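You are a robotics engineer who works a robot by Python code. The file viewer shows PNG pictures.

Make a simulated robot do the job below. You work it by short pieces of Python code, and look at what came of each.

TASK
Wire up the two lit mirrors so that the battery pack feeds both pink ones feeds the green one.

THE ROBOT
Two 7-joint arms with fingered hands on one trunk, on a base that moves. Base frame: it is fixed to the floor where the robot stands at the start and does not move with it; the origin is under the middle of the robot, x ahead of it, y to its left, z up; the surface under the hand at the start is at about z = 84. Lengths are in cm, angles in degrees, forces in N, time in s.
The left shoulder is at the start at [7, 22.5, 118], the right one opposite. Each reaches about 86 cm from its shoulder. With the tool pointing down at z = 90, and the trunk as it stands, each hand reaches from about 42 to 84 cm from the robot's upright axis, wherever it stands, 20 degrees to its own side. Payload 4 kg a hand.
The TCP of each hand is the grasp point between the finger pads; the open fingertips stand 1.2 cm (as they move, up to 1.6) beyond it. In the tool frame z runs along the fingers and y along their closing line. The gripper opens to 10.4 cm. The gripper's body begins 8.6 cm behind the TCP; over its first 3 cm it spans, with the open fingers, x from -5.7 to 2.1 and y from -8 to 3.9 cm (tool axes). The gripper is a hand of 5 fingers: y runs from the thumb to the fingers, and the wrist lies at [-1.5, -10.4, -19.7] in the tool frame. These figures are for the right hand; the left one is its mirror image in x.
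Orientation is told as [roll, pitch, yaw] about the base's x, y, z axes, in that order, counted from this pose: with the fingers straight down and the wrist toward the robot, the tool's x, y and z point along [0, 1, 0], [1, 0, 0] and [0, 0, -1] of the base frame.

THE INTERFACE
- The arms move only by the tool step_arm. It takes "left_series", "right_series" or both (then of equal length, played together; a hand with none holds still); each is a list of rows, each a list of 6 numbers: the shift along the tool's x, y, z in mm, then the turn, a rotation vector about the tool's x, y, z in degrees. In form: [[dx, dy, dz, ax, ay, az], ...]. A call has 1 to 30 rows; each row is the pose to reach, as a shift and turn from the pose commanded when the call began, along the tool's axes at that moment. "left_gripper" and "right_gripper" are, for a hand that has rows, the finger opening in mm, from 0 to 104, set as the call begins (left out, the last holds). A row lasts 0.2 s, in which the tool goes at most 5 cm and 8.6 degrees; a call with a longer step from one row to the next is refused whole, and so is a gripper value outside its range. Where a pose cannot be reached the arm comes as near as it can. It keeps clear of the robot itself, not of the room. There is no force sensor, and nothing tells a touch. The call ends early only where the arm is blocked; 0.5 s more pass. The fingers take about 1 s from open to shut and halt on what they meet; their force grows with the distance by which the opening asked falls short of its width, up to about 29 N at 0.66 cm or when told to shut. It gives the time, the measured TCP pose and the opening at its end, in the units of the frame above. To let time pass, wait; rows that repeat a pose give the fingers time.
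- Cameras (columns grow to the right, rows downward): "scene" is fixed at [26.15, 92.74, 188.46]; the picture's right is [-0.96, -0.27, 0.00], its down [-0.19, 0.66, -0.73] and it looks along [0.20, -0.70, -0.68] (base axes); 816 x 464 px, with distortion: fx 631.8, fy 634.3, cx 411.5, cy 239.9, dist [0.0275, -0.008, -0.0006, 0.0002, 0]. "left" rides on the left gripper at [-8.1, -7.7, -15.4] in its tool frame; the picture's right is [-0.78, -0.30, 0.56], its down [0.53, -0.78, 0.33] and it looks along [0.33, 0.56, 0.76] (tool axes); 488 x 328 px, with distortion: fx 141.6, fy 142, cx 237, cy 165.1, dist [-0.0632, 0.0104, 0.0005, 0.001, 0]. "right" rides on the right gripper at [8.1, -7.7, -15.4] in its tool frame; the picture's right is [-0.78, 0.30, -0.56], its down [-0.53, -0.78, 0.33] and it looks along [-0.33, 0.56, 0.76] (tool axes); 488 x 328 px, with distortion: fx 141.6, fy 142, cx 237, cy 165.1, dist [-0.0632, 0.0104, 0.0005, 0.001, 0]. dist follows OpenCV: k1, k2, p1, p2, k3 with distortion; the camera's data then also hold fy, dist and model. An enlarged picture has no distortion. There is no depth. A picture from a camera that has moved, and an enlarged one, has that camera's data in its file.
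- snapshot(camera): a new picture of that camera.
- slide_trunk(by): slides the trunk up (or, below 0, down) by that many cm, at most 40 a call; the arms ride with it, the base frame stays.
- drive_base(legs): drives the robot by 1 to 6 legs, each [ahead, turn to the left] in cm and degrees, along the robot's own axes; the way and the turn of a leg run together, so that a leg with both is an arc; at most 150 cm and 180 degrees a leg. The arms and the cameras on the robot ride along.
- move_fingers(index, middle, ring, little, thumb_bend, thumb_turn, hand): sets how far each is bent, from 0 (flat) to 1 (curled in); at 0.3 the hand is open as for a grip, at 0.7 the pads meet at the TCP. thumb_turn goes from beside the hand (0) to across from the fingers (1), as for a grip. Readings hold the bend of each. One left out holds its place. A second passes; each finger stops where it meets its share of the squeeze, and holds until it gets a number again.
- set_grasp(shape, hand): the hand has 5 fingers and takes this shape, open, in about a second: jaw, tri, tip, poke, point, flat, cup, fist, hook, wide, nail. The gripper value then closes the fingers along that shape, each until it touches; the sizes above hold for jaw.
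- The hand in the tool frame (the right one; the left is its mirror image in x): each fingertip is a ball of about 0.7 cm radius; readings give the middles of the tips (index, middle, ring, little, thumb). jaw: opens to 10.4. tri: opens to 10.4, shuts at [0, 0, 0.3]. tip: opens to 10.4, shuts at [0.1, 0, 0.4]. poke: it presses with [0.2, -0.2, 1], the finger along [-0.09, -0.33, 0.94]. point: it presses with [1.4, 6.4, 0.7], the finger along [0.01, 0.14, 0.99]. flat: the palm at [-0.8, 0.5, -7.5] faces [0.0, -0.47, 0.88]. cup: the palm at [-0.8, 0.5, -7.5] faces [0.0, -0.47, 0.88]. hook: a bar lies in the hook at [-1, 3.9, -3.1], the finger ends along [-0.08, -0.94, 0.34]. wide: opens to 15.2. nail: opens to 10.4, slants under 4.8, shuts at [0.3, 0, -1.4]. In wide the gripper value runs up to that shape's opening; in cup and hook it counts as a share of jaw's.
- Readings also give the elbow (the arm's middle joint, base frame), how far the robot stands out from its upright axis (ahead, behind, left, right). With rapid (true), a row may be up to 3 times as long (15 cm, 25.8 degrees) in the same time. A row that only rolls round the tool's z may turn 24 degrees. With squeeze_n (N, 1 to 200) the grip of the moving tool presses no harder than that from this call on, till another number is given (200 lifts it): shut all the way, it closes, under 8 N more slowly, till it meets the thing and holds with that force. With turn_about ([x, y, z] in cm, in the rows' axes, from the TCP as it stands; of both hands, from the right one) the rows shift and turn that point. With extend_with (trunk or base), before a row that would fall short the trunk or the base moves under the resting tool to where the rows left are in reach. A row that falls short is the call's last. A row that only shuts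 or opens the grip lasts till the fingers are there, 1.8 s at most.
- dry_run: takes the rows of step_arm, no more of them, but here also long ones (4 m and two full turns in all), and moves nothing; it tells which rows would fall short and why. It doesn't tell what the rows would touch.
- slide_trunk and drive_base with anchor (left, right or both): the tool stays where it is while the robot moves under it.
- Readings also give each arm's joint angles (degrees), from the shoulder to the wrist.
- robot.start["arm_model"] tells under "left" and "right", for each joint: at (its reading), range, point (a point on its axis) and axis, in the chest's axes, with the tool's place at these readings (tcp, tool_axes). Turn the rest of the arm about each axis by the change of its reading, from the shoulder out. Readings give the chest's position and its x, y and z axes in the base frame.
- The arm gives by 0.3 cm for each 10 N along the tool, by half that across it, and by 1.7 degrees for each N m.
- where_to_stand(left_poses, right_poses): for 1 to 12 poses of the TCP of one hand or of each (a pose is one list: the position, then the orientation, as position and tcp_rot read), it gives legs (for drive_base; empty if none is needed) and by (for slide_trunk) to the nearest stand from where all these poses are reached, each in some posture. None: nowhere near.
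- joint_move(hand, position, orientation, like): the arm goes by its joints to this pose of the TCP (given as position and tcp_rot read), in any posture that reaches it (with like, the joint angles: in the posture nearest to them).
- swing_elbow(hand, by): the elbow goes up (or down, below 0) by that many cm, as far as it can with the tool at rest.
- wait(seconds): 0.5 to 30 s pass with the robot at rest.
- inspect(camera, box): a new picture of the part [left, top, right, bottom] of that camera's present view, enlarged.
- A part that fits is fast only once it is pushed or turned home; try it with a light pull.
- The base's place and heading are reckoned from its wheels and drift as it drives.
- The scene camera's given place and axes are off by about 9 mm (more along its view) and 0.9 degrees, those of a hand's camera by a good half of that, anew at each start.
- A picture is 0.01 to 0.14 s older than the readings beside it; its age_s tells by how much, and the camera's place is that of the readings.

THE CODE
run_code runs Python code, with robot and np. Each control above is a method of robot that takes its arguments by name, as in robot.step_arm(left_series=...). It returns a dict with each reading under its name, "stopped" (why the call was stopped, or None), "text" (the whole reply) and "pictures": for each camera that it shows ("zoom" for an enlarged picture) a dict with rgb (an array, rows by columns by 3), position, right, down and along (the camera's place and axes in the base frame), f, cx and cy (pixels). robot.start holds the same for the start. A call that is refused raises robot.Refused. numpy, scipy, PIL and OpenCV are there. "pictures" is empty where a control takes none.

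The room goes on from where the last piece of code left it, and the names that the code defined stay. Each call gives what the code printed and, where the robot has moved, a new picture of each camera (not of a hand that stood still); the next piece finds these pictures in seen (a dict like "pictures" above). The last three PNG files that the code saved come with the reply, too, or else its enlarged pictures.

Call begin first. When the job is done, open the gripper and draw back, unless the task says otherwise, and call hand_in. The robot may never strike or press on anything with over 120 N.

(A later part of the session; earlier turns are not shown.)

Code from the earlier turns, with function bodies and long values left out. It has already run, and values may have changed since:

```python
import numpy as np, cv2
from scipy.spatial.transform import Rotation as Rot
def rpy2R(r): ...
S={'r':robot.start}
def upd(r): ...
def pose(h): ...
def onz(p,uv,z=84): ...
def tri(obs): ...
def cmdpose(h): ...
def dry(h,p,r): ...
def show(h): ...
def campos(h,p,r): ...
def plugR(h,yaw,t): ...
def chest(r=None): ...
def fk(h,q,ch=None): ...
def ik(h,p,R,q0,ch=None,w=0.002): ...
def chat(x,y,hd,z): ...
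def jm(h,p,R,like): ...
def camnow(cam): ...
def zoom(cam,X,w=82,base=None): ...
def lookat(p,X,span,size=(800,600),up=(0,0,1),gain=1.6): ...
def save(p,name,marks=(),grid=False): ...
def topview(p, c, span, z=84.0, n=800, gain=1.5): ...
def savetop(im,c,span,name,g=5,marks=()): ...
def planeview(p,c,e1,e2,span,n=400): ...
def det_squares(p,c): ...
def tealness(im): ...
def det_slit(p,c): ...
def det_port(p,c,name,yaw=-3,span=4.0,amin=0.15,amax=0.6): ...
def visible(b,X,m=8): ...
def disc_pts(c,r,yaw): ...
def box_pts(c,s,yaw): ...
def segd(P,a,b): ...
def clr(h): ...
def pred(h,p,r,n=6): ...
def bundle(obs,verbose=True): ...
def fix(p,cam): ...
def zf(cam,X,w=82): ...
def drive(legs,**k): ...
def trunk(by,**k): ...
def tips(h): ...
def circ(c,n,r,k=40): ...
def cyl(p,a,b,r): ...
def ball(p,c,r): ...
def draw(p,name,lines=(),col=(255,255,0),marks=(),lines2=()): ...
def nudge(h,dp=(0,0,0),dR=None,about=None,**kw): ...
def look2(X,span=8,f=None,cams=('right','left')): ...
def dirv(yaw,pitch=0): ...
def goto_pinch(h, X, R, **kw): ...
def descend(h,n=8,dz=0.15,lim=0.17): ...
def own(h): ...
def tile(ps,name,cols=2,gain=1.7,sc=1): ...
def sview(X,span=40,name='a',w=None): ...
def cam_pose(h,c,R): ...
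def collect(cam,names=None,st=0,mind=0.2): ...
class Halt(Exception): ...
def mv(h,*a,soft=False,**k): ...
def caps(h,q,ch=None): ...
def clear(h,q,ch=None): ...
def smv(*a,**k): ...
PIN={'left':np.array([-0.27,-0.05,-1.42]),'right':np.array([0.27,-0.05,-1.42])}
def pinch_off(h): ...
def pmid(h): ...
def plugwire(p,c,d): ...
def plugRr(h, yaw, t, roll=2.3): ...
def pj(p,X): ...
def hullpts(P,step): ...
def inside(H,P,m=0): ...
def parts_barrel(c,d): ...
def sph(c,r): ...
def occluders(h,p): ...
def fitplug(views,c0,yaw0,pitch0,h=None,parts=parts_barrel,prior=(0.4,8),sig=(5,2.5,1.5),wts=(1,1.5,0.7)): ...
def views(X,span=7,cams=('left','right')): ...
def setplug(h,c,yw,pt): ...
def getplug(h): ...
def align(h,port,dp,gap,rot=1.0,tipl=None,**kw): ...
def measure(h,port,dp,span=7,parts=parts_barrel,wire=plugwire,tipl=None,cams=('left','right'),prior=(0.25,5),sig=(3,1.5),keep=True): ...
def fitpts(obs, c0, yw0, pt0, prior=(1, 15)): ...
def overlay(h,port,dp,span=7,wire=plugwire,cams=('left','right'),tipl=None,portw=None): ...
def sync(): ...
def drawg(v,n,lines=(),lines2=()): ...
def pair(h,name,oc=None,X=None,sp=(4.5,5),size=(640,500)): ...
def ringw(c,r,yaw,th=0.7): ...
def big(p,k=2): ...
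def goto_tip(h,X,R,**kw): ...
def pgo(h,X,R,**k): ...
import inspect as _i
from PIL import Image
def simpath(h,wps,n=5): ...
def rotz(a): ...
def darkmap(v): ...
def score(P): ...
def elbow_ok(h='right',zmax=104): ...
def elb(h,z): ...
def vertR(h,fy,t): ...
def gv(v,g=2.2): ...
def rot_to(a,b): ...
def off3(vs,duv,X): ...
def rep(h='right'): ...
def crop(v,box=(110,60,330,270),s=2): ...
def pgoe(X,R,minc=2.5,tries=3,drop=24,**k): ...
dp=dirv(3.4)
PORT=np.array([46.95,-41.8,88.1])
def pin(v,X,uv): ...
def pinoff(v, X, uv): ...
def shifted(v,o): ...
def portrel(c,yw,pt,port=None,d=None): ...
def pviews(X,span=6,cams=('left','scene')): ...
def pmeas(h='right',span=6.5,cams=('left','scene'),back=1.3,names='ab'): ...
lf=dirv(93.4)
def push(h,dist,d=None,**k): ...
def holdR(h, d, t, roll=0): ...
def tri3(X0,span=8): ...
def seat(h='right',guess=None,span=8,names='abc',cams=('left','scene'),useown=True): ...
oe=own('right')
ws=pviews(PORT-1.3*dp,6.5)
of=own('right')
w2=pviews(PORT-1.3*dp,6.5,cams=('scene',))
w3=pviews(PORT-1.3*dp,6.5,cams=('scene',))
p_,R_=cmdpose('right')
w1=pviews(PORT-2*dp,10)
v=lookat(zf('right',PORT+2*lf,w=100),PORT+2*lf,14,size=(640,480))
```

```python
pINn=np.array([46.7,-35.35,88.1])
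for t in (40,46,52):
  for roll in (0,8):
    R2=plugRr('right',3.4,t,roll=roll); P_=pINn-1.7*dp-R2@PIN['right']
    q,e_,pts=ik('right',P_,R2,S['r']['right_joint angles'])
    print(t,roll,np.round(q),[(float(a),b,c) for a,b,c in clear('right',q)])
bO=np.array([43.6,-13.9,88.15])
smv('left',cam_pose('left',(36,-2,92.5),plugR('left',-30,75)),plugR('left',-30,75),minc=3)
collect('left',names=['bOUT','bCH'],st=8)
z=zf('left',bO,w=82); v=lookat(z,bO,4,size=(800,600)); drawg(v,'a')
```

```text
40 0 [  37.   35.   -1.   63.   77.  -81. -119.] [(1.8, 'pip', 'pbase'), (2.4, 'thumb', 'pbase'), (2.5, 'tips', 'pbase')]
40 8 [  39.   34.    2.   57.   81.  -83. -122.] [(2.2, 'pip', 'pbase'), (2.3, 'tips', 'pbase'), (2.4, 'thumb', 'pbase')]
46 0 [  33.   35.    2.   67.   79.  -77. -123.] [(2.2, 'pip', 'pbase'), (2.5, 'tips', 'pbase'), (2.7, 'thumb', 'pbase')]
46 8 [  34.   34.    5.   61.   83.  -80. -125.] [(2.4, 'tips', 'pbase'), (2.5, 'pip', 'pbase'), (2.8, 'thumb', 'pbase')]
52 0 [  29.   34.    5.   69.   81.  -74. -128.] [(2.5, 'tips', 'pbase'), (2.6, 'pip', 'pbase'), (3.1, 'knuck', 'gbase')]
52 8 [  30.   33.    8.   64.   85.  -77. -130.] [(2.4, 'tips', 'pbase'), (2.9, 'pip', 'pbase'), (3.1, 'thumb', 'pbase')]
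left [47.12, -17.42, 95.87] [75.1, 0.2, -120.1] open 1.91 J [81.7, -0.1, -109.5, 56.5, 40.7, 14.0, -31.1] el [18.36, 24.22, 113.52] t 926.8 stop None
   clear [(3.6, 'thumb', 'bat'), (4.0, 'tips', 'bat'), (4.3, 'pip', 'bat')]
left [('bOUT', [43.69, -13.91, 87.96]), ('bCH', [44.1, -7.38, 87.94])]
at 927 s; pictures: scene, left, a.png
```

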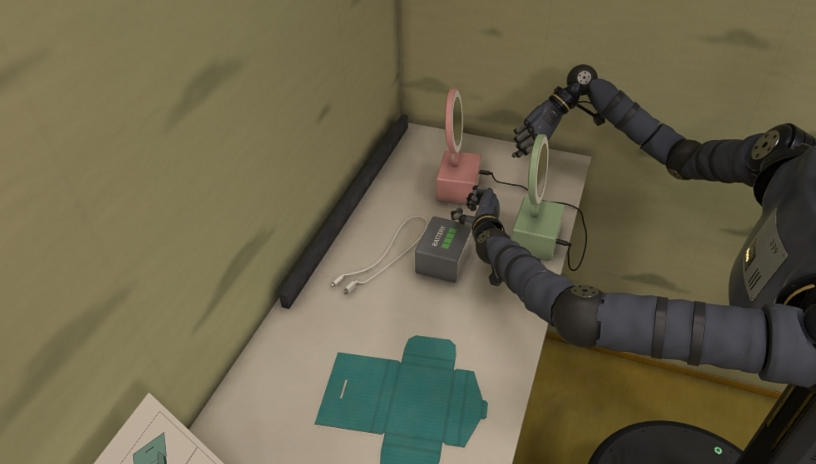

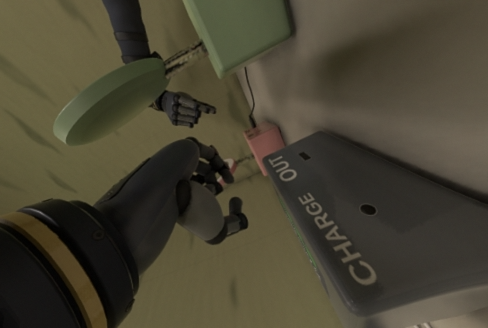

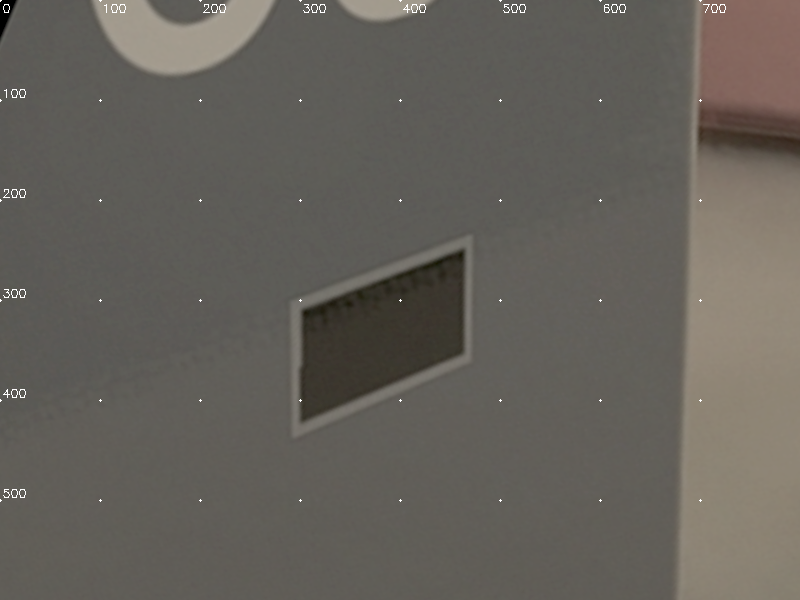

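```python
R2=plugR('left',0,88)
smv('left',cam_pose('left',(34,-6,92.5),R2),R2,minc=3)
smv('left',cam_pose('left',(33,-9.5,90),R2),R2,minc=2.5)
collect('left',names=['bOUT','bCH'],st=8)
z=zf('left',bO,w=82); v=lookat(z,bO,3,size=(800,600),gain=2.2); drawg(v,'a')
```

```text
left [49.75, -13.7, 99.86] [88.0, 0.0, -89.9] open 1.91 J [44.5, -8.8, -49.2, 67.4, -13.2, -19.3, -48.7] el [9.37, 19.54, 96.89] t 930.0 stop None
   clear [(4.1, 'wrist', 'gring'), (5.4, 'cam', 'table'), (5.7, 'knuck', 'bat')]
!! not moving on: clearance ((1.4, 'wrist', 'gring'), array([ 41., -16., -45.,  60., -22., -15., -49.]), np.float64(0.0), array([ 7.48, 15.35, 96.24]))
left [49.75, -13.7, 99.86] [88.0, 0.0, -89.9] open 1.91 J [44.5, -8.8, -49.2, 67.4, -13.2, -19.3, -48.7] el [9.37, 19.54, 96.89] t 930.0 stop None
Traceback (most recent call last):
  File "code191", line 4, in <module>
    smv('left',cam_pose('left',(33,-9.5,90),R2),R2,minc=2.5)
    ~~~^^^^^^^^^^^^^^^^^^^^^^^^^^^^^^^^^^^^^^^^^^^^^^^^^^^^^
  File "code58", line 26, in smv
    if not _smv(*a,**k): raise Halt('clearance')
                         ^^^^^^^^^^^^^^^^^^^^^^^
Halt: clearance
at 930 s; pictures: scene, left
```

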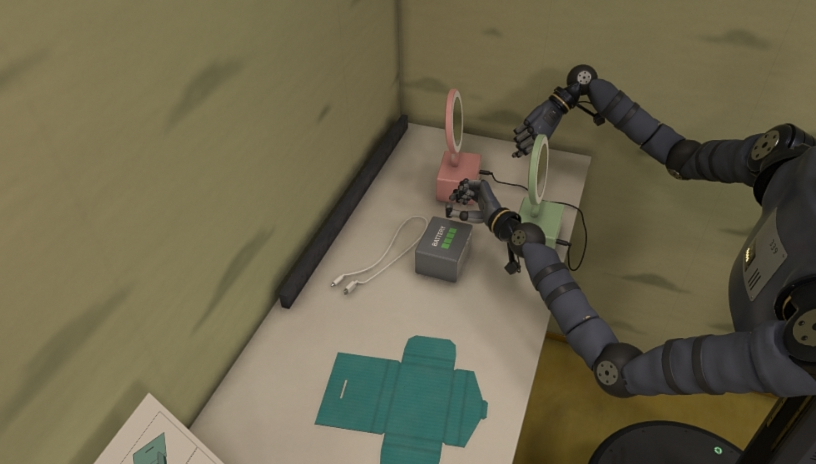

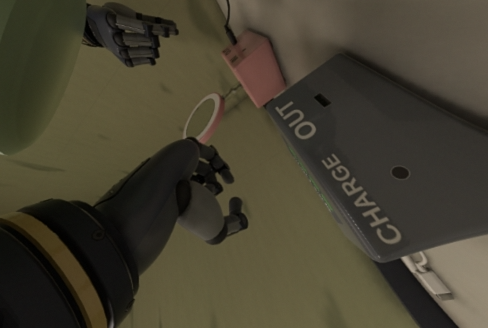

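```python
collect('left',names=['bOUT','bCH'],st=8)
z=zf('left',bO,w=82); v=lookat(z,bO,3,size=(800,600),gain=2.2); drawg(v,'a')
R2=Rot.from_rotvec(dirv(0)*np.radians(-20)).as_matrix()@plugR('left',0,92)
smv('left',cam_pose('left',(32,-8.5,90),R2),R2,minc=2.5)
collect('left',names=['bOUT','bCH'],st=8)
z=zf('left',bO,w=82); v=lookat(z,bO,3,size=(800,600),gain=2.2); drawg(v,'b')
```

```text
left [('bOUT', [43.69, -14.03, 87.88]), ('bCH', [44.1, -7.49, 87.87])]
left [47.11, -12.84, 100.57] [92.2, -19.9, -90.4] open 1.91 J [54.0, 1.1, -76.7, 70.4, -66.2, -33.3, 40.4] el [13.09, 24.65, 99.99] t 932.9 stop None
   clear [(2.5, 'cam', 'table'), (3.5, 'wrist', 'gring'), (5.6, 'thumb', 'bat')]
left [('bOUT', [43.7, -13.83, 87.82]), ('bCH', [44.1, -7.44, 87.82])]
at 933 s; pictures: scene, left, a.png, b.png
```

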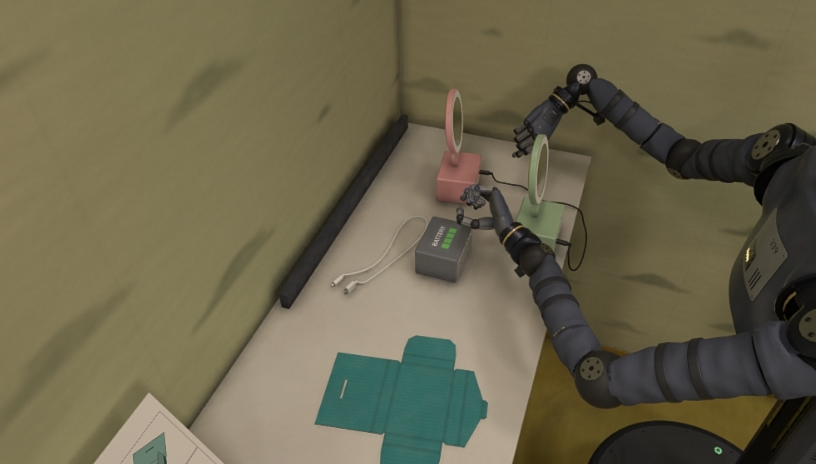

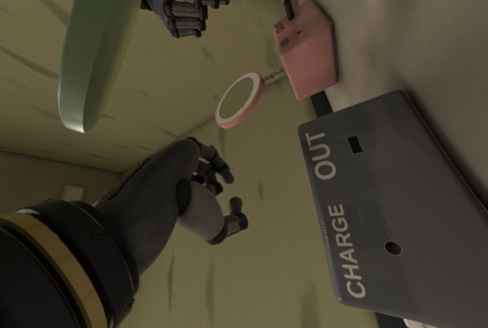

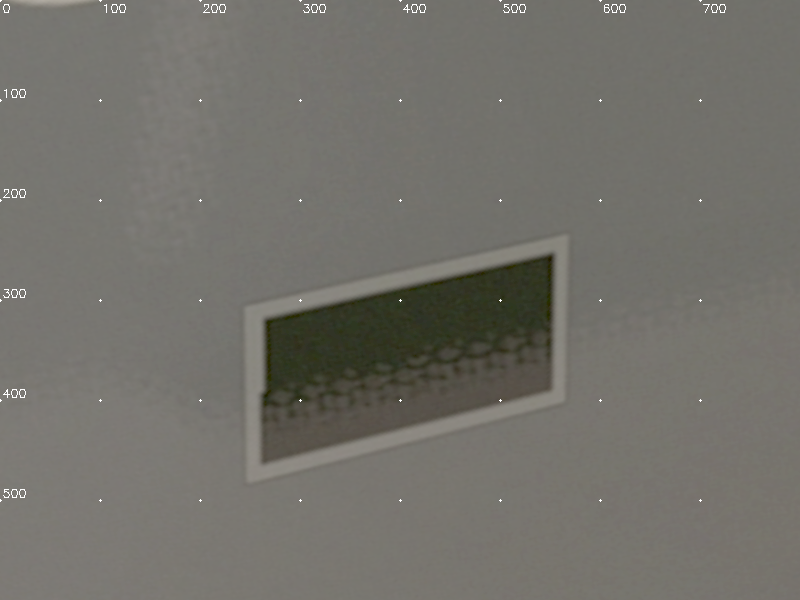

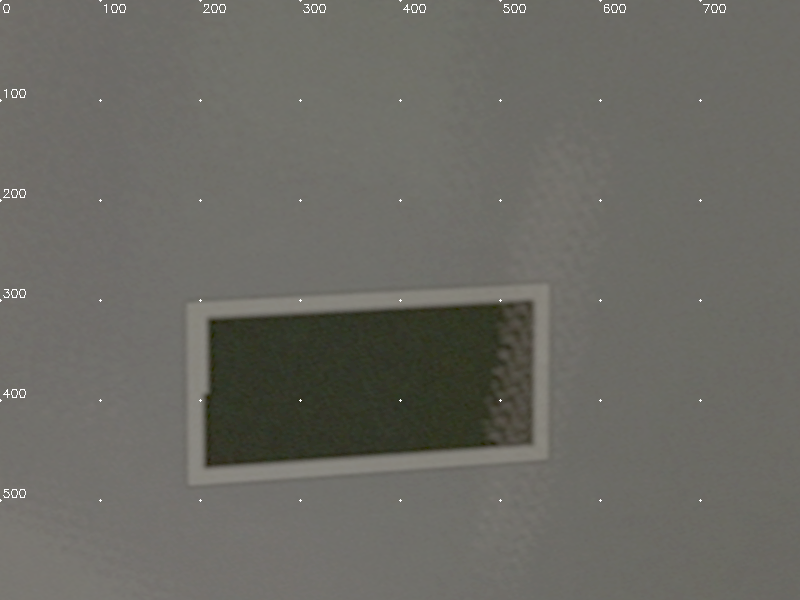

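```python
smv('left',cam_pose('left',(30,4,97),plugR('left',-10,80)),plugR('left',-10,80),minc=2.2)
smv('left',(28,26,104),rpy2R([0,-2,-30]),minc=4)
pgoe((32,-41.5,99),plugR('right',-8,40),minc=2)
trunk(21)
X0=np.array([68,4,84.6])
v=pviews(X0,12,cams=('scene',))[0]; drawg(v,'a')
```

```text
left [44.96, -6.36, 102.08] [79.8, -0.2, -100.0] open 1.91 J [78.9, 20.4, -96.2, 91.9, -12.6, -24.6, 11.9] el [16.76, 35.75, 112.89] t 934.9 stop None
   clear [(7.5, 'knuck', 'gring'), (9.6, 'thumb', 'bat'), (9.7, 'wrist', 'gring')]
left [28.36, 25.89, 103.75] [-0.1, -2.0, -30.2] open 1.91 J [93.8, 69.6, -87.5, 122.2, 78.4, -58.5, 26.0] el [-1.18, 56.05, 120.61] t 942.7 stop None
   clear [(24.6, 'knuck', 'table'), (25.3, 'wrist', 'table'), (31.0, 'upper', 'right upper')]
right [31.97, -41.41, 99.41] [-40.0, 0.1, 82.0] open 2.61 J [12.6, 48.9, 21.8, 97.6, 84.2, -85.6, -94.7] el [-6.94, -44.35, 99.48] t 943.6 stop None
   clear [(3.8, 'knuck', 'gring'), (4.1, 'pip', 'gring'), (6.2, 'fore', 'rwall')]
chest [-20.87, 3.16, 140.12] None
at 947 s; pictures: scene, right, left, a.png
```

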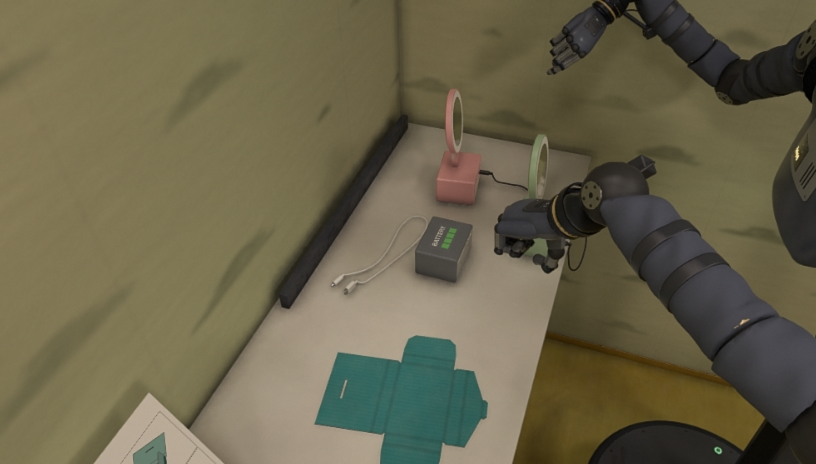

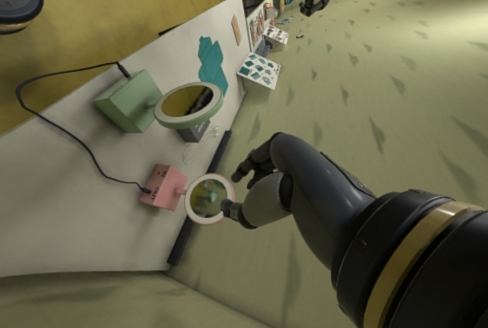

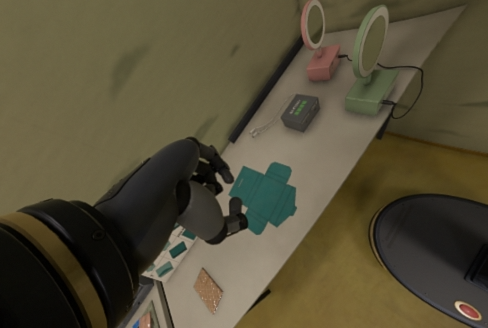

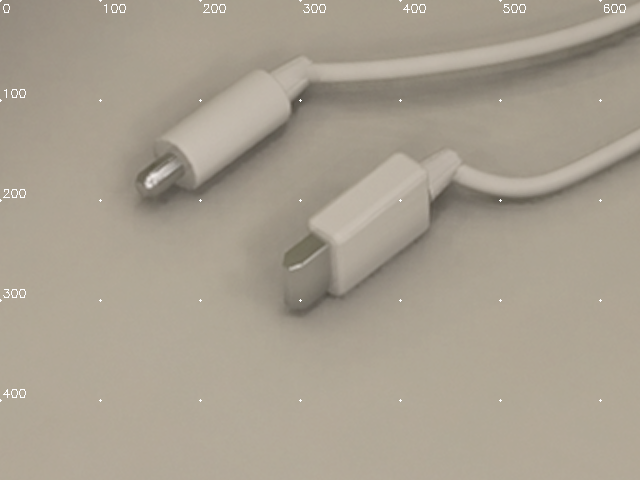

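```python
drive([[0,16],[19,0],[0,-16]])
print(clr('right'),clr('left'))
```

```text
base [-2.99, 8.06, -0.2] None [-2.7, 8.14, 140.14]
left [46.9, 30.19, 124.77] [0.0, -1.8, -30.9] open 1.91 J [95.6, 69.5, -88.9, 122.0, 79.1, -58.5, 25.9] el [17.79, 60.75, 141.49] t 950.5 stop None
right [49.41, -37.29, 120.35] [-40.3, -0.1, 81.3] open 2.61 J [13.2, 48.9, 21.9, 97.6, 84.3, -86.1, -94.5] el [10.96, -39.63, 120.27] t 950.5 stop None
[(9.3, 'tips', 'pring'), (10.9, 'pip', 'pring'), (11.1, 'thumb', 'pring')] [(28.8, 'knuck', 'bwall'), (29.8, 'pip', 'bwall'), (31.0, 'upper', 'right upper')]
at 951 s; pictures: scene, right, left
```

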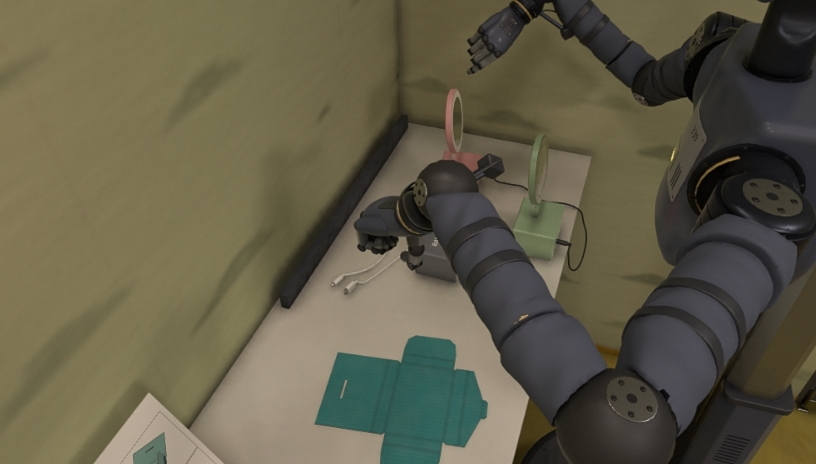

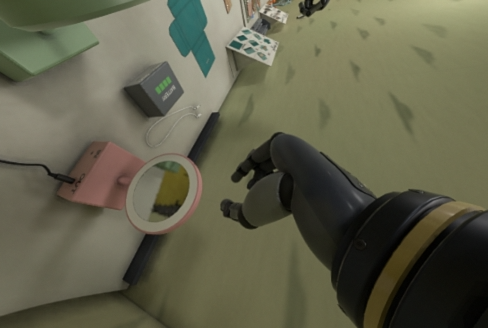

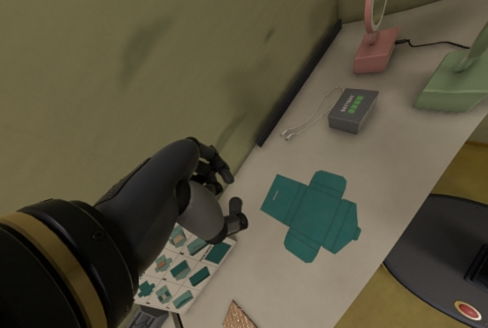

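```python
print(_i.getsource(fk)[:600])
pgo('right',(42,-30,140),plugR('right',-8,40),minc=4)
def clear_dz(h,dz):
    cp=S['r']['chest position']; S['r']['chest position']=[cp[0],cp[1],cp[2]+dz]
    try: return [(float(a),b,c) for a,b,c in clear(h,S['r'][h+'_joint angles'])]
    finally: S['r']['chest position']=cp
cs=[(dz,clear_dz('right',dz)[0],clear_dz('left',dz)[0]) for dz in (-7,-14,-21)]; print(cs)
if min(min(c[1][0],c[2][0]) for c in cs)>4: trunk(-21)
```

```text
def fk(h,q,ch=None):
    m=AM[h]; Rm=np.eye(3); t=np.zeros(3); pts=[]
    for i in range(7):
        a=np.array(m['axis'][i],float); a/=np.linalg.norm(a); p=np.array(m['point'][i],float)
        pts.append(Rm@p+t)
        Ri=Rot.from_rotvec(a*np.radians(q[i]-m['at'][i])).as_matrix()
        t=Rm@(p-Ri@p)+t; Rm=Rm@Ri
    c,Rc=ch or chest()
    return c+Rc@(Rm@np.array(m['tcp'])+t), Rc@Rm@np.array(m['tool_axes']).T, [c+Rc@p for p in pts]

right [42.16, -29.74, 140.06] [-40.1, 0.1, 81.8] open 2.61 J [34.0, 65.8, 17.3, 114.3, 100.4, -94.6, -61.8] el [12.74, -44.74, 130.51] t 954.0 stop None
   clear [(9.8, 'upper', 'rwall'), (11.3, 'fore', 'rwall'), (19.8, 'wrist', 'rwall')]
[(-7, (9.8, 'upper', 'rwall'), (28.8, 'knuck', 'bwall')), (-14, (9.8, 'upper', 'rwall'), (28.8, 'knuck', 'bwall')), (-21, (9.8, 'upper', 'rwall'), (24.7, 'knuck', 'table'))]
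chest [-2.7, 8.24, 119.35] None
at 957 s; pictures: scene, right, left
```

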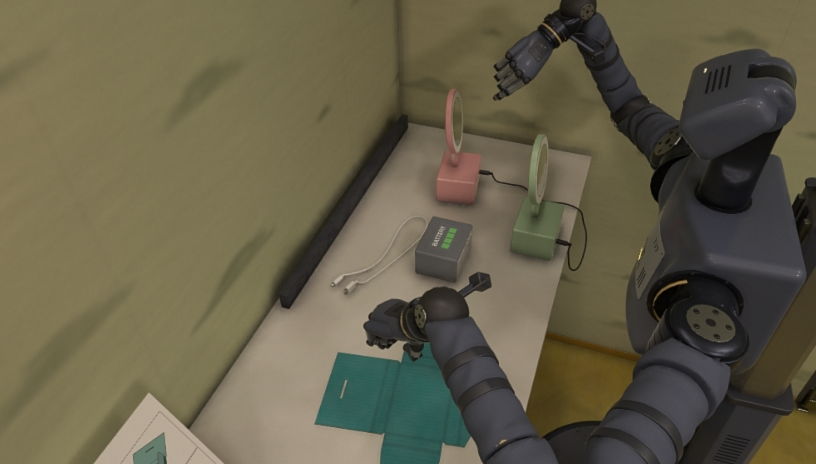

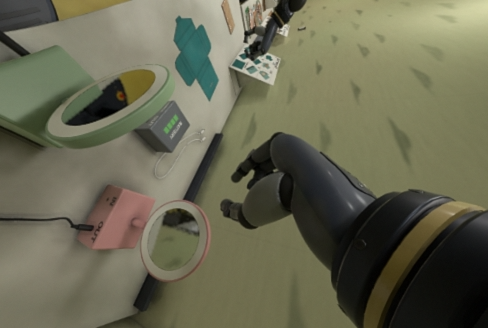

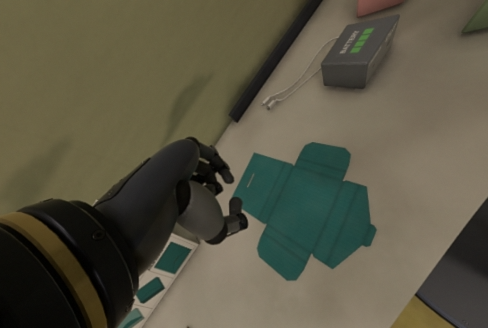

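```python
R2=plugR('left',-45,80)
P_=cam_pose('left',(63,16,91.5),R2); print(P_,pred('left',P_,R2,n=10))
smv('left',cam_pose('left',(52,24,97),R2),R2,minc=4)
smv('left',P_,R2,minc=3)
X0=np.array([67,5,84.9])
z=zf('left',X0,w=82); vA=lookat(z,X0,7,size=(800,600),gain=1.2); drawg(vA,'a')
```

```text
[69.27 -1.16 96.8 ] ((4.6, 'cam', 'table'), array([  80.,    5., -113.,   34.,   20.,   54.,  -15.]), np.float64(0.0), array([ 36.73,  31.91, 112.73]))
left [58.31, 6.72, 102.23] [80.0, 0.0, -135.2] open 1.91 J [93.8, 34.7, -117.7, 86.4, 28.4, 35.6, -26.8] el [32.82, 47.97, 120.48] t 964.8 stop None
   clear [(10.1, 'cam', 'table'), (14.2, 'pip', 'bat'), (14.5, 'tips', 'bat')]
left [69.19, -1.39, 96.95] [80.0, -0.1, -135.2] open 1.91 J [80.8, 4.4, -117.2, 33.6, 25.3, 54.5, -16.2] el [36.87, 31.51, 113.01] t 968.2 stop None
   clear [(4.6, 'cam', 'table'), (8.3, 'tips', 'bwall'), (8.9, 'thumb', 'bwall')]
at 968 s; pictures: scene, left, a.png
```

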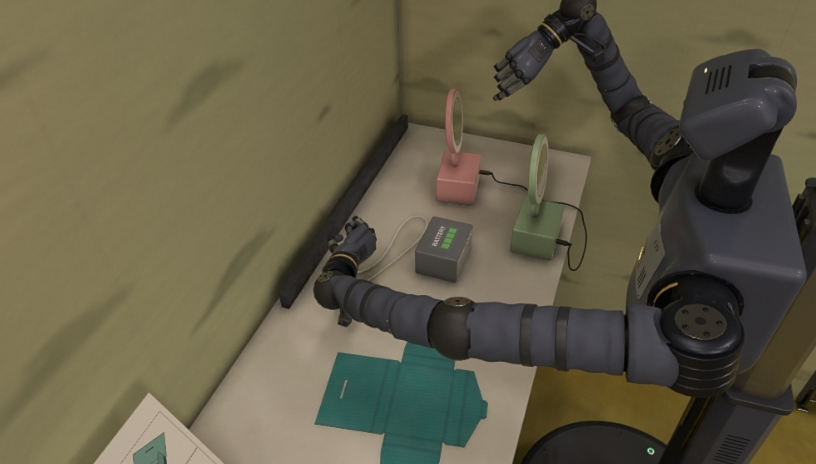

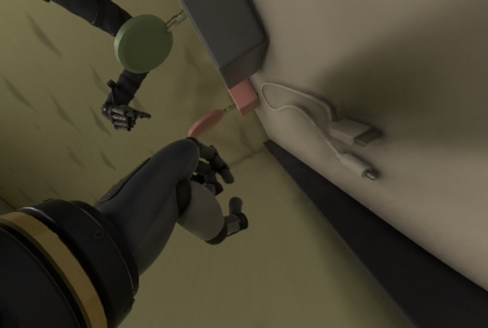

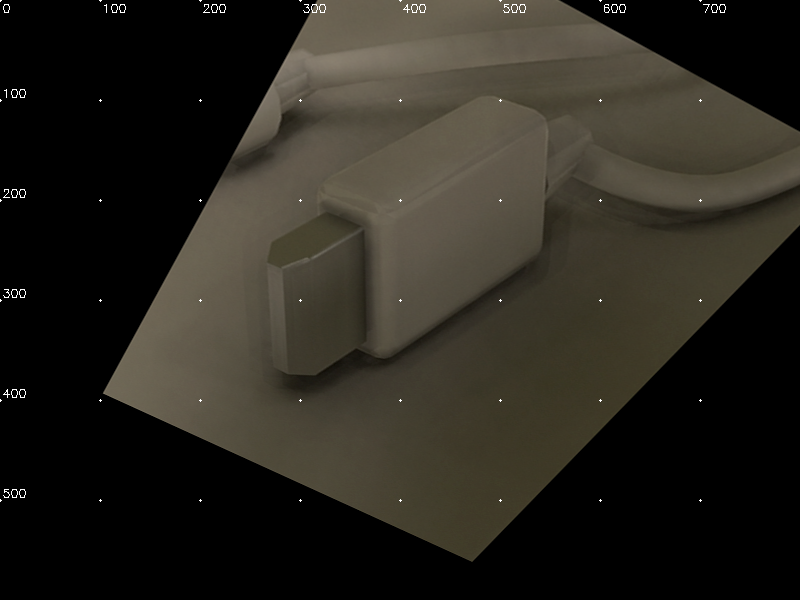

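```python
Xt=onz(vA,(310,300),84.9)
z=zf('left',Xt,w=82); v=lookat(z,Xt,2.6,size=(800,700),gain=1.0)
im=v['rgb'].astype(float); lo,hi=np.percentile(im[im>8],[0.5,99.8]); Image.fromarray(np.clip((im-lo)/(hi-lo)*255,0,255).astype(np.uint8)).save('a.png')
R3=plugR('left',-25,60)
P_=cam_pose('left',(55,10,97),R3); print(P_,pred('left',P_,R3,n=10))
smv('left',P_,R3,minc=3)
z=zf('left',X0,w=82); vB=lookat(z,X0,9,size=(800,600),gain=1.2); drawg(vB,'b')
zs=zf('right',X0,w=82); vC=lookat(zs,X0,9,size=(800,600),gain=1.2); drawg(vC,'c')
```

```text
[67.5  -4.33 96.31] ((5.1, 'cam', 'table'), array([  95.,    5., -126.,   60.,   33.,   16.,    2.]), np.float64(0.0), array([ 37.25,  31.74, 120.96]))
left [67.7, -4.58, 96.24] [59.8, 0.1, -115.1] open 1.91 J [94.6, 4.6, -125.2, 59.9, 31.1, 16.5, 4.0] el [37.45, 31.56, 120.93] t 970.8 stop None
   clear [(7.8, 'knuck', 'bat'), (10.1, 'pip', 'bat'), (10.3, 'wrist', 'bat')]
at 971 s; pictures: scene, left, a.png, b.png, c.png
```

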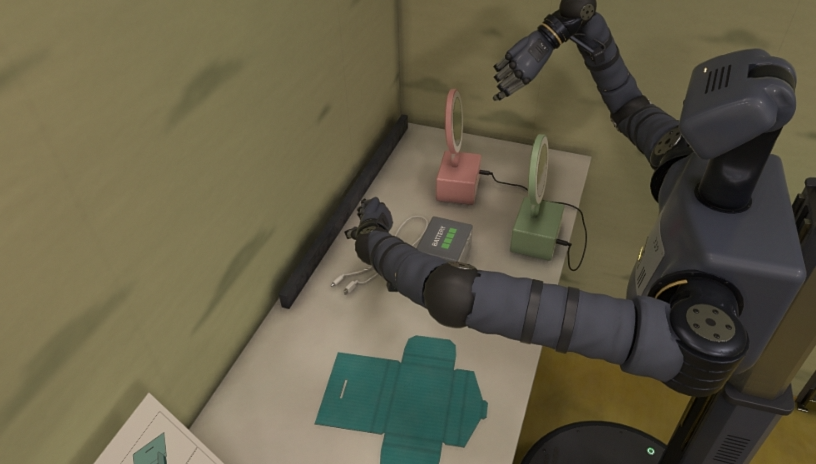

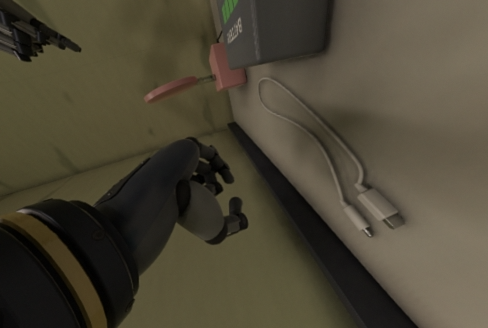

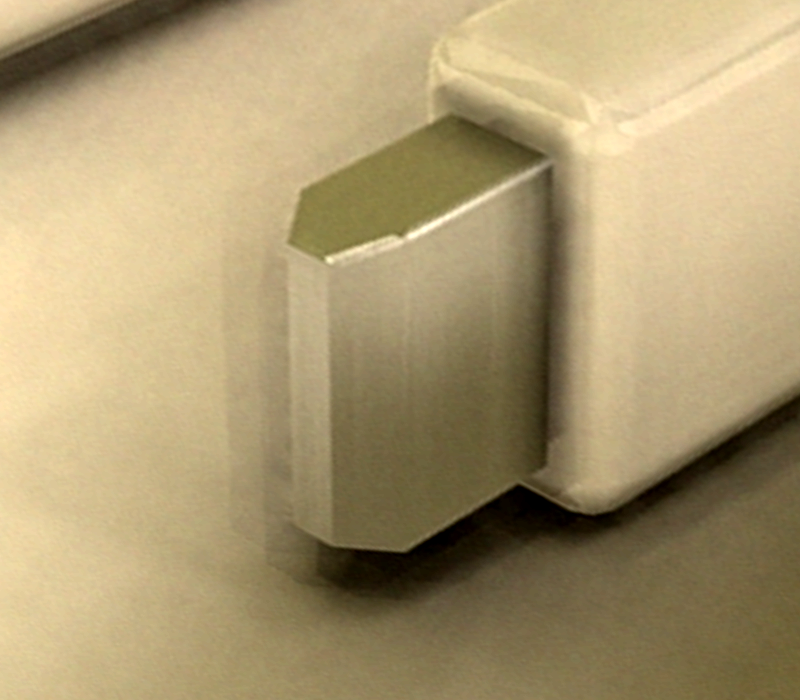

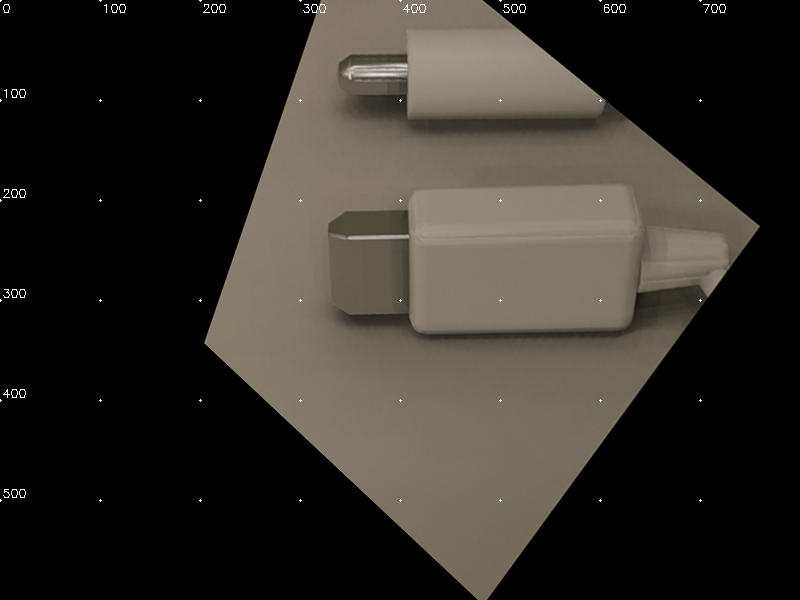

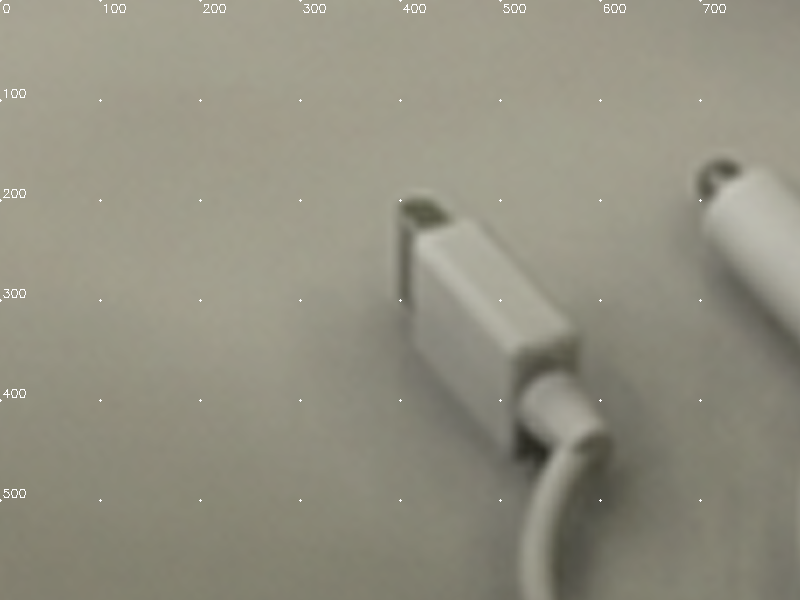

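```python
FL=dict(L=2.55,W=1.6,H=0.86,bl=0.9,bw=1.2,bh=0.45)
def boxlines(c,R,x0,x1,w,h_):
    P=lambda x,y,z:c+R@np.array([x,y,z]); out=[]
    for x in (x0,x1): out.append(np.array([P(x,-w/2,-h_/2),P(x,w/2,-h_/2),P(x,w/2,h_/2),P(x,-w/2,h_/2),P(x,-w/2,-h_/2)]))
    for y in (-w/2,w/2):
        for z in (-h_/2,h_/2): out.append(np.array([P(x0,y,z),P(x1,y,z)]))
    return out
def flatR(yw,pt,rl): return Rot.from_euler('ZYX',[yw,-pt,rl],degrees=True).as_matrix()
def flatwire(c,R):
    a=FL['L']/2
    return boxlines(c,R,-a,a,FL['W'],FL['H'])+boxlines(c,R,a,a+FL['bl']-0.2,FL['bw'],FL['bh'])+boxlines(c,R,a+FL['bl'],a+FL['bl'],FL['bw']-0.2,0.2)[:1]+[np.array([c-R[:,0]*a,c-R[:,0]*(a+0.95)])]
A=tri([(vA,(277,316)),(vB,(329,265))]); B=tri([(vA,(578,140)),(vB,(727,255))]); print(A,B,np.linalg.norm(A[0]-B[0]))
B3=tri([(vA,(578,140)),(vB,(727,255)),(vC,(593,443))]); print(B3)
df=(A[0]-B[0])/np.linalg.norm(A[0]-B[0]); ywf=np.degrees(np.arctan2(df[1],df[0])); Cf=A[0]-2.175*df; print(Cf,ywf,df)
for v,n in zip((vA,vB),'ab'): draw(v,n,lines=flatwire(Cf,flatR(ywf,0,90)))
```

```text
(array([67.92,  5.54, 84.83]), [0.02, 0.02]) (array([66.41,  1.17, 84.84]), [0.02, 0.02]) 4.627651702200581
(array([66.31,  1.38, 85.04]), [0.1, 0.11, 0.09])
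[67.21  3.48 84.84] 70.94794151211524 [ 0.33  0.95 -0.  ]
at 971 s; pictures: a.png, b.png
```

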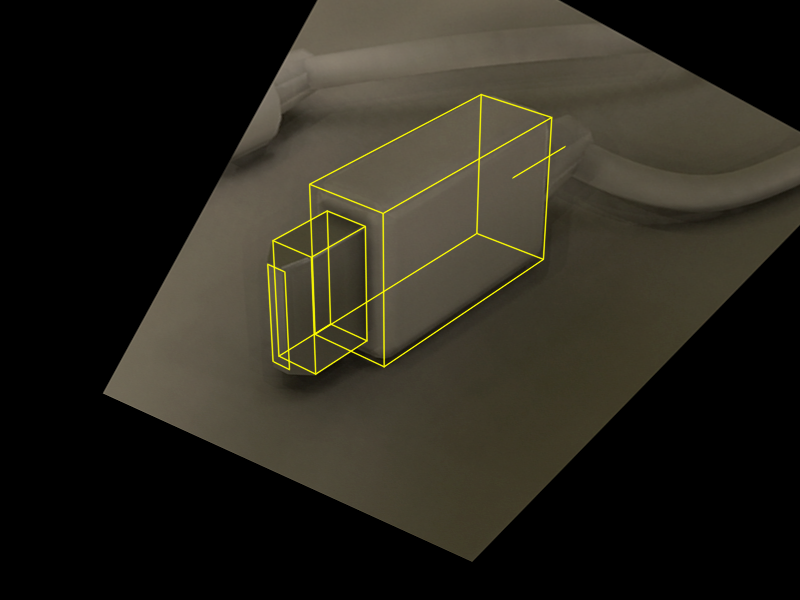

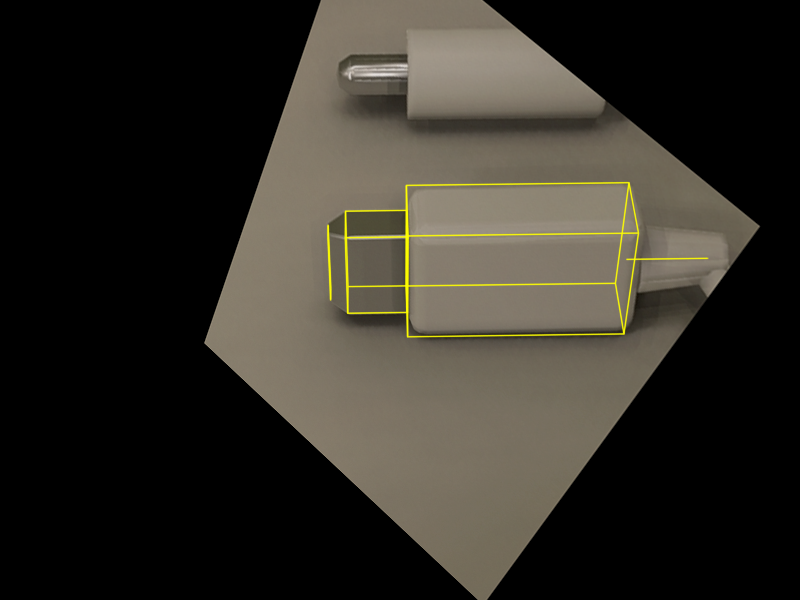

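```python
Rf=plugR('left',71,4)
smv('left',(58,8,102),plugR('left',20,25),minc=4)
upd(robot.set_grasp(shape='tri',hand='left'))
p_,R_=cmdpose('left'); mv('left',p_,R_,grip=20,hold=4,squeeze_n=200,quiet=True)
p_,R_=pose('left'); T_=(tips('left')-p_)@R_; print(np.round(T_,2))
PINTRI=((T_[0]+T_[1])/2+T_[4])/2; print(PINTRI)
PF=Cf+[0,0,0.2]
smv('left',PF+[0,0,5]-Rf@PINTRI,Rf,minc=3)
z=zf('left',Cf+[0,0,1],w=100); v=lookat(z,Cf+[0,0,1],10,size=(800,600),gain=1.3); draw(v,'a',lines=flatwire(Cf,flatR(ywf,0,90)))
```

```text
left [57.92, 7.84, 101.92] [24.9, 0.2, -70.3] open 1.91 J [121.4, 15.9, -130.7, 95.0, 87.1, -22.5, 8.8] el [32.63, 38.36, 134.79] t 975.3 stop None
   clear [(14.8, 'pip', 'bat'), (15.1, 'tips', 'bat'), (16.4, 'knuck', 'bat')]
[[-0.78  1.76  0.47]
 [ 0.86  1.68  0.41]
 [ 2.49 -0.71 -5.54]
 [ 3.7  -0.8  -6.24]
 [-0.01 -1.83  0.23]]
[ 0.01 -0.05  0.34]
left [67.26, 3.13, 90.31] [3.8, 0.3, -19.3] open 2.03 J [91.3, -0.1, -112.8, 53.3, 75.2, -45.9, 46.5] el [37.31, 28.92, 118.87] t 982.6 stop None
   clear [(6.6, 'knuck', 'bwall'), (7.6, 'pip', 'bwall'), (9.5, 'tips', 'bwall')]
at 983 s; pictures: scene, left, a.png
```

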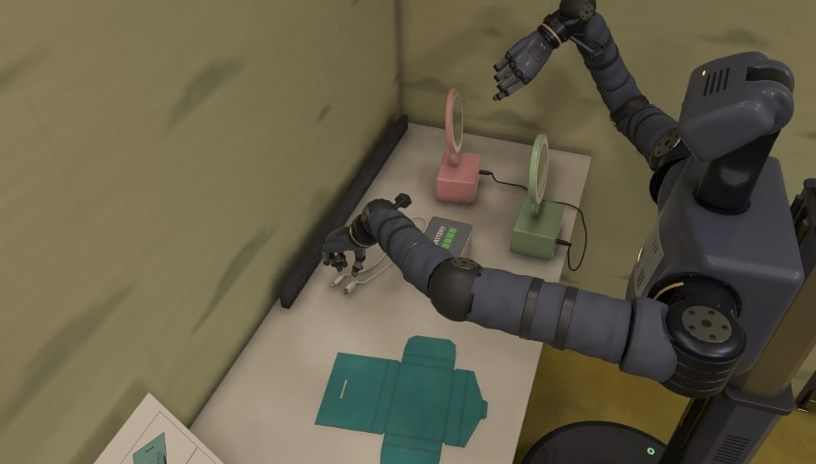

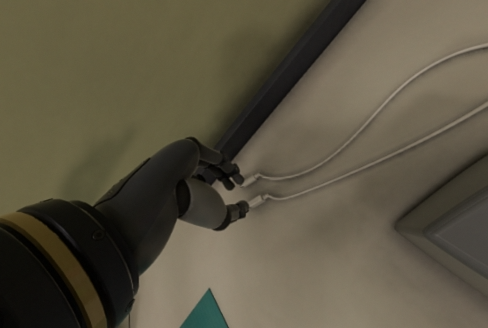

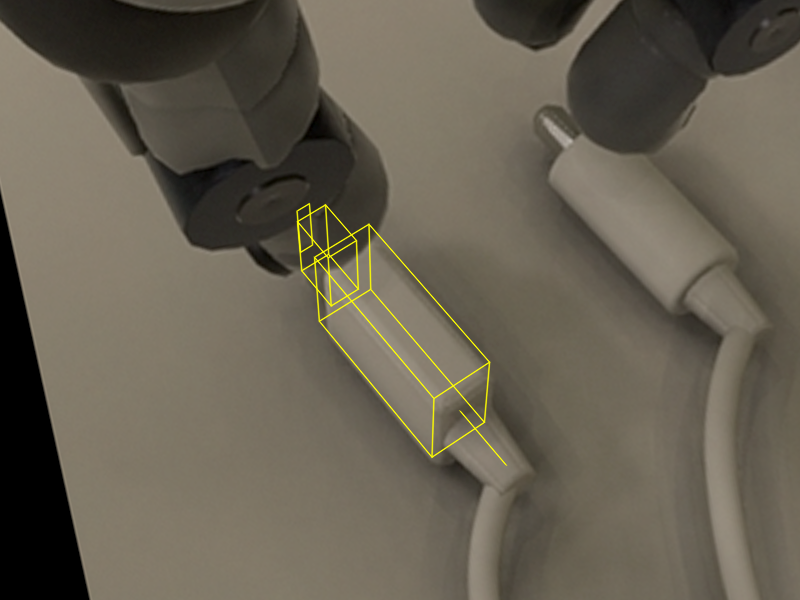

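```python
PF=Cf+[0.03,-0.1,0.28]
def gotoP(h,X,R,pin_,**kw):
    pm,Rm=pose(h); pc,Rc=cmdpose(h); return mv(h,np.array(X)-R@pin_+(pc-pm),R,**kw)
gotoP('left',PF+[0,0,1.6],Rf,PINTRI,step=1.0,quiet=True)
gotoP('left',PF,Rf,PINTRI,step=0.4)
v0=own('left')
p_,R_=cmdpose('left'); mv('left',p_,R_,grip=0,squeeze_n=10,hold=5,quiet=True); rep('left')
nudge('left',[0,0,3],step=0.8); rep('left')
v1=own('left'); vs_=pviews(Cf+[0,0,3],10,cams=('scene',))[0]
tile([v0,v1],'a',sc=1.3); draw(vs_,'b')
```

```text
left [67.23, 3.46, 85.58] [3.8, 0.1, -19.3] open 2.03 J [87.8, -1.3, -116.5, 51.0, 73.5, -41.4, 48.7] el [37.21, 27.98, 116.38] t 985.3 stop None
t 987.1 open 0.49 [-0.94  1.01  0.48 -0.02 -0.84  0.34]
left [67.27, 3.44, 88.6] [3.9, 0.1, -19.3] open 0.49 J [90.6, 0.1, -114.6, 53.7, 74.4, -44.1, 48.0] el [37.66, 28.73, 118.18] t 988.3 stop None
t 988.3 open 0.49 [-0.94  1.01  0.48 -0.02 -0.84  0.34]
at 988 s; pictures: scene, left, a.png, b.png
```

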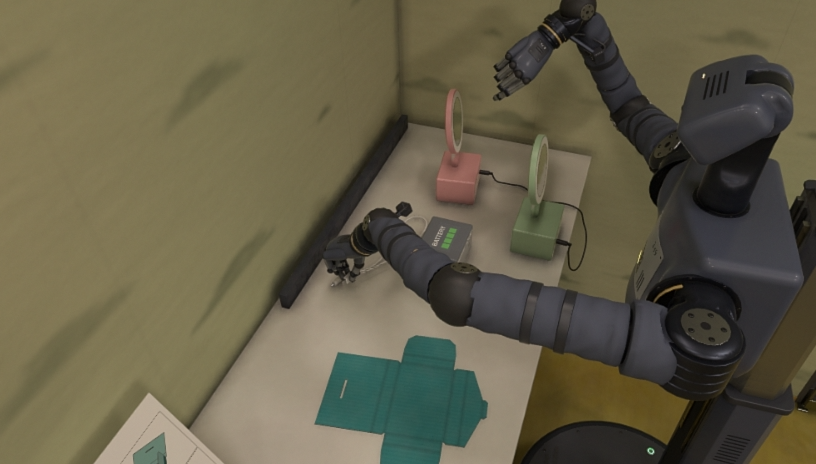

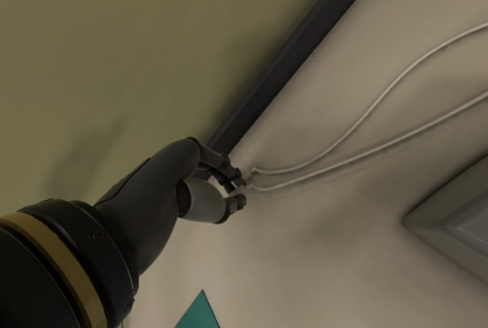

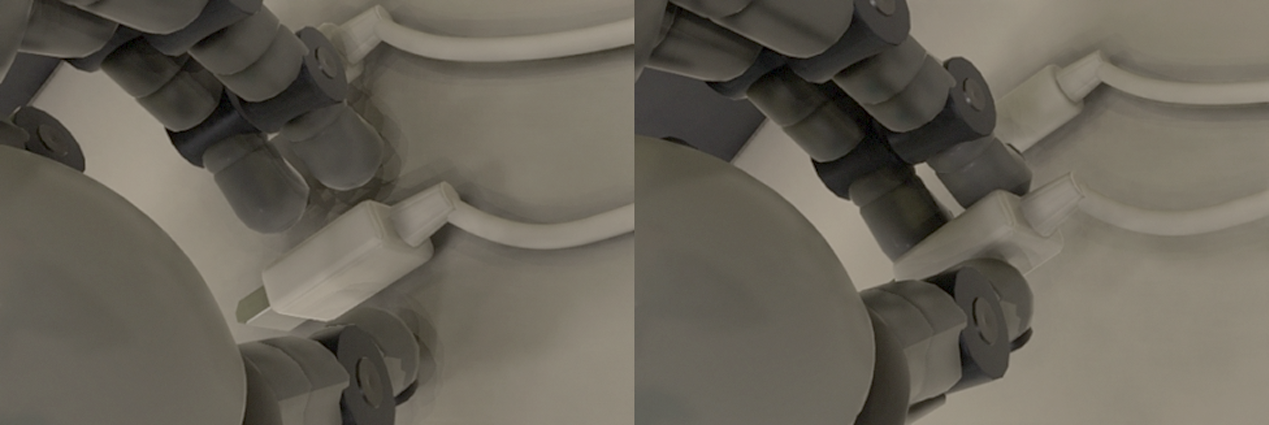

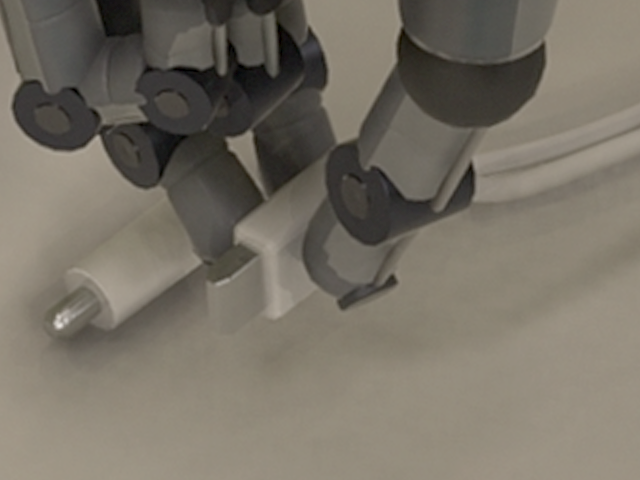

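```python
smv('left',(63,3,98),plugR('left',55,20),minc=4)
trunk(20); rep('left')
smv('left',(61,4,133),plugR('left',30,50),minc=4); rep('left')
v2=own('left'); tile([v1,v2],'a',sc=1.3)
```

```text
left [63.12, 2.76, 98.17] [20.3, -0.1, -34.7] open 0.49 J [105.1, 2.2, -116.5, 72.9, 70.7, -51.6, 43.2] el [36.47, 29.87, 126.45] t 990.1 stop None
   clear [(11.3, 'knuck', 'bwall'), (12.0, 'pip', 'bwall'), (12.2, 'thumb', 'bat')]
chest [-2.58, 8.07, 138.35] None
t 993.0 open 0.56 [-0.81  0.99  0.44 -0.02 -0.84  0.34]
left [60.91, 3.9, 133.04] [49.7, 0.1, -60.2] open 0.46 J [123.4, 8.4, -116.1, 93.2, 59.1, -52.0, 27.5] el [32.46, 33.5, 156.02] t 997.0 stop None
   clear [(16.7, 'pip', 'bwall'), (17.1, 'knuck', 'bwall'), (17.7, 'tips', 'bwall')]
t 997.0 open 0.46 [-0.81  0.99  0.44 -0.03 -0.96  0.33]
at 998 s; pictures: scene, right, left, a.png
```

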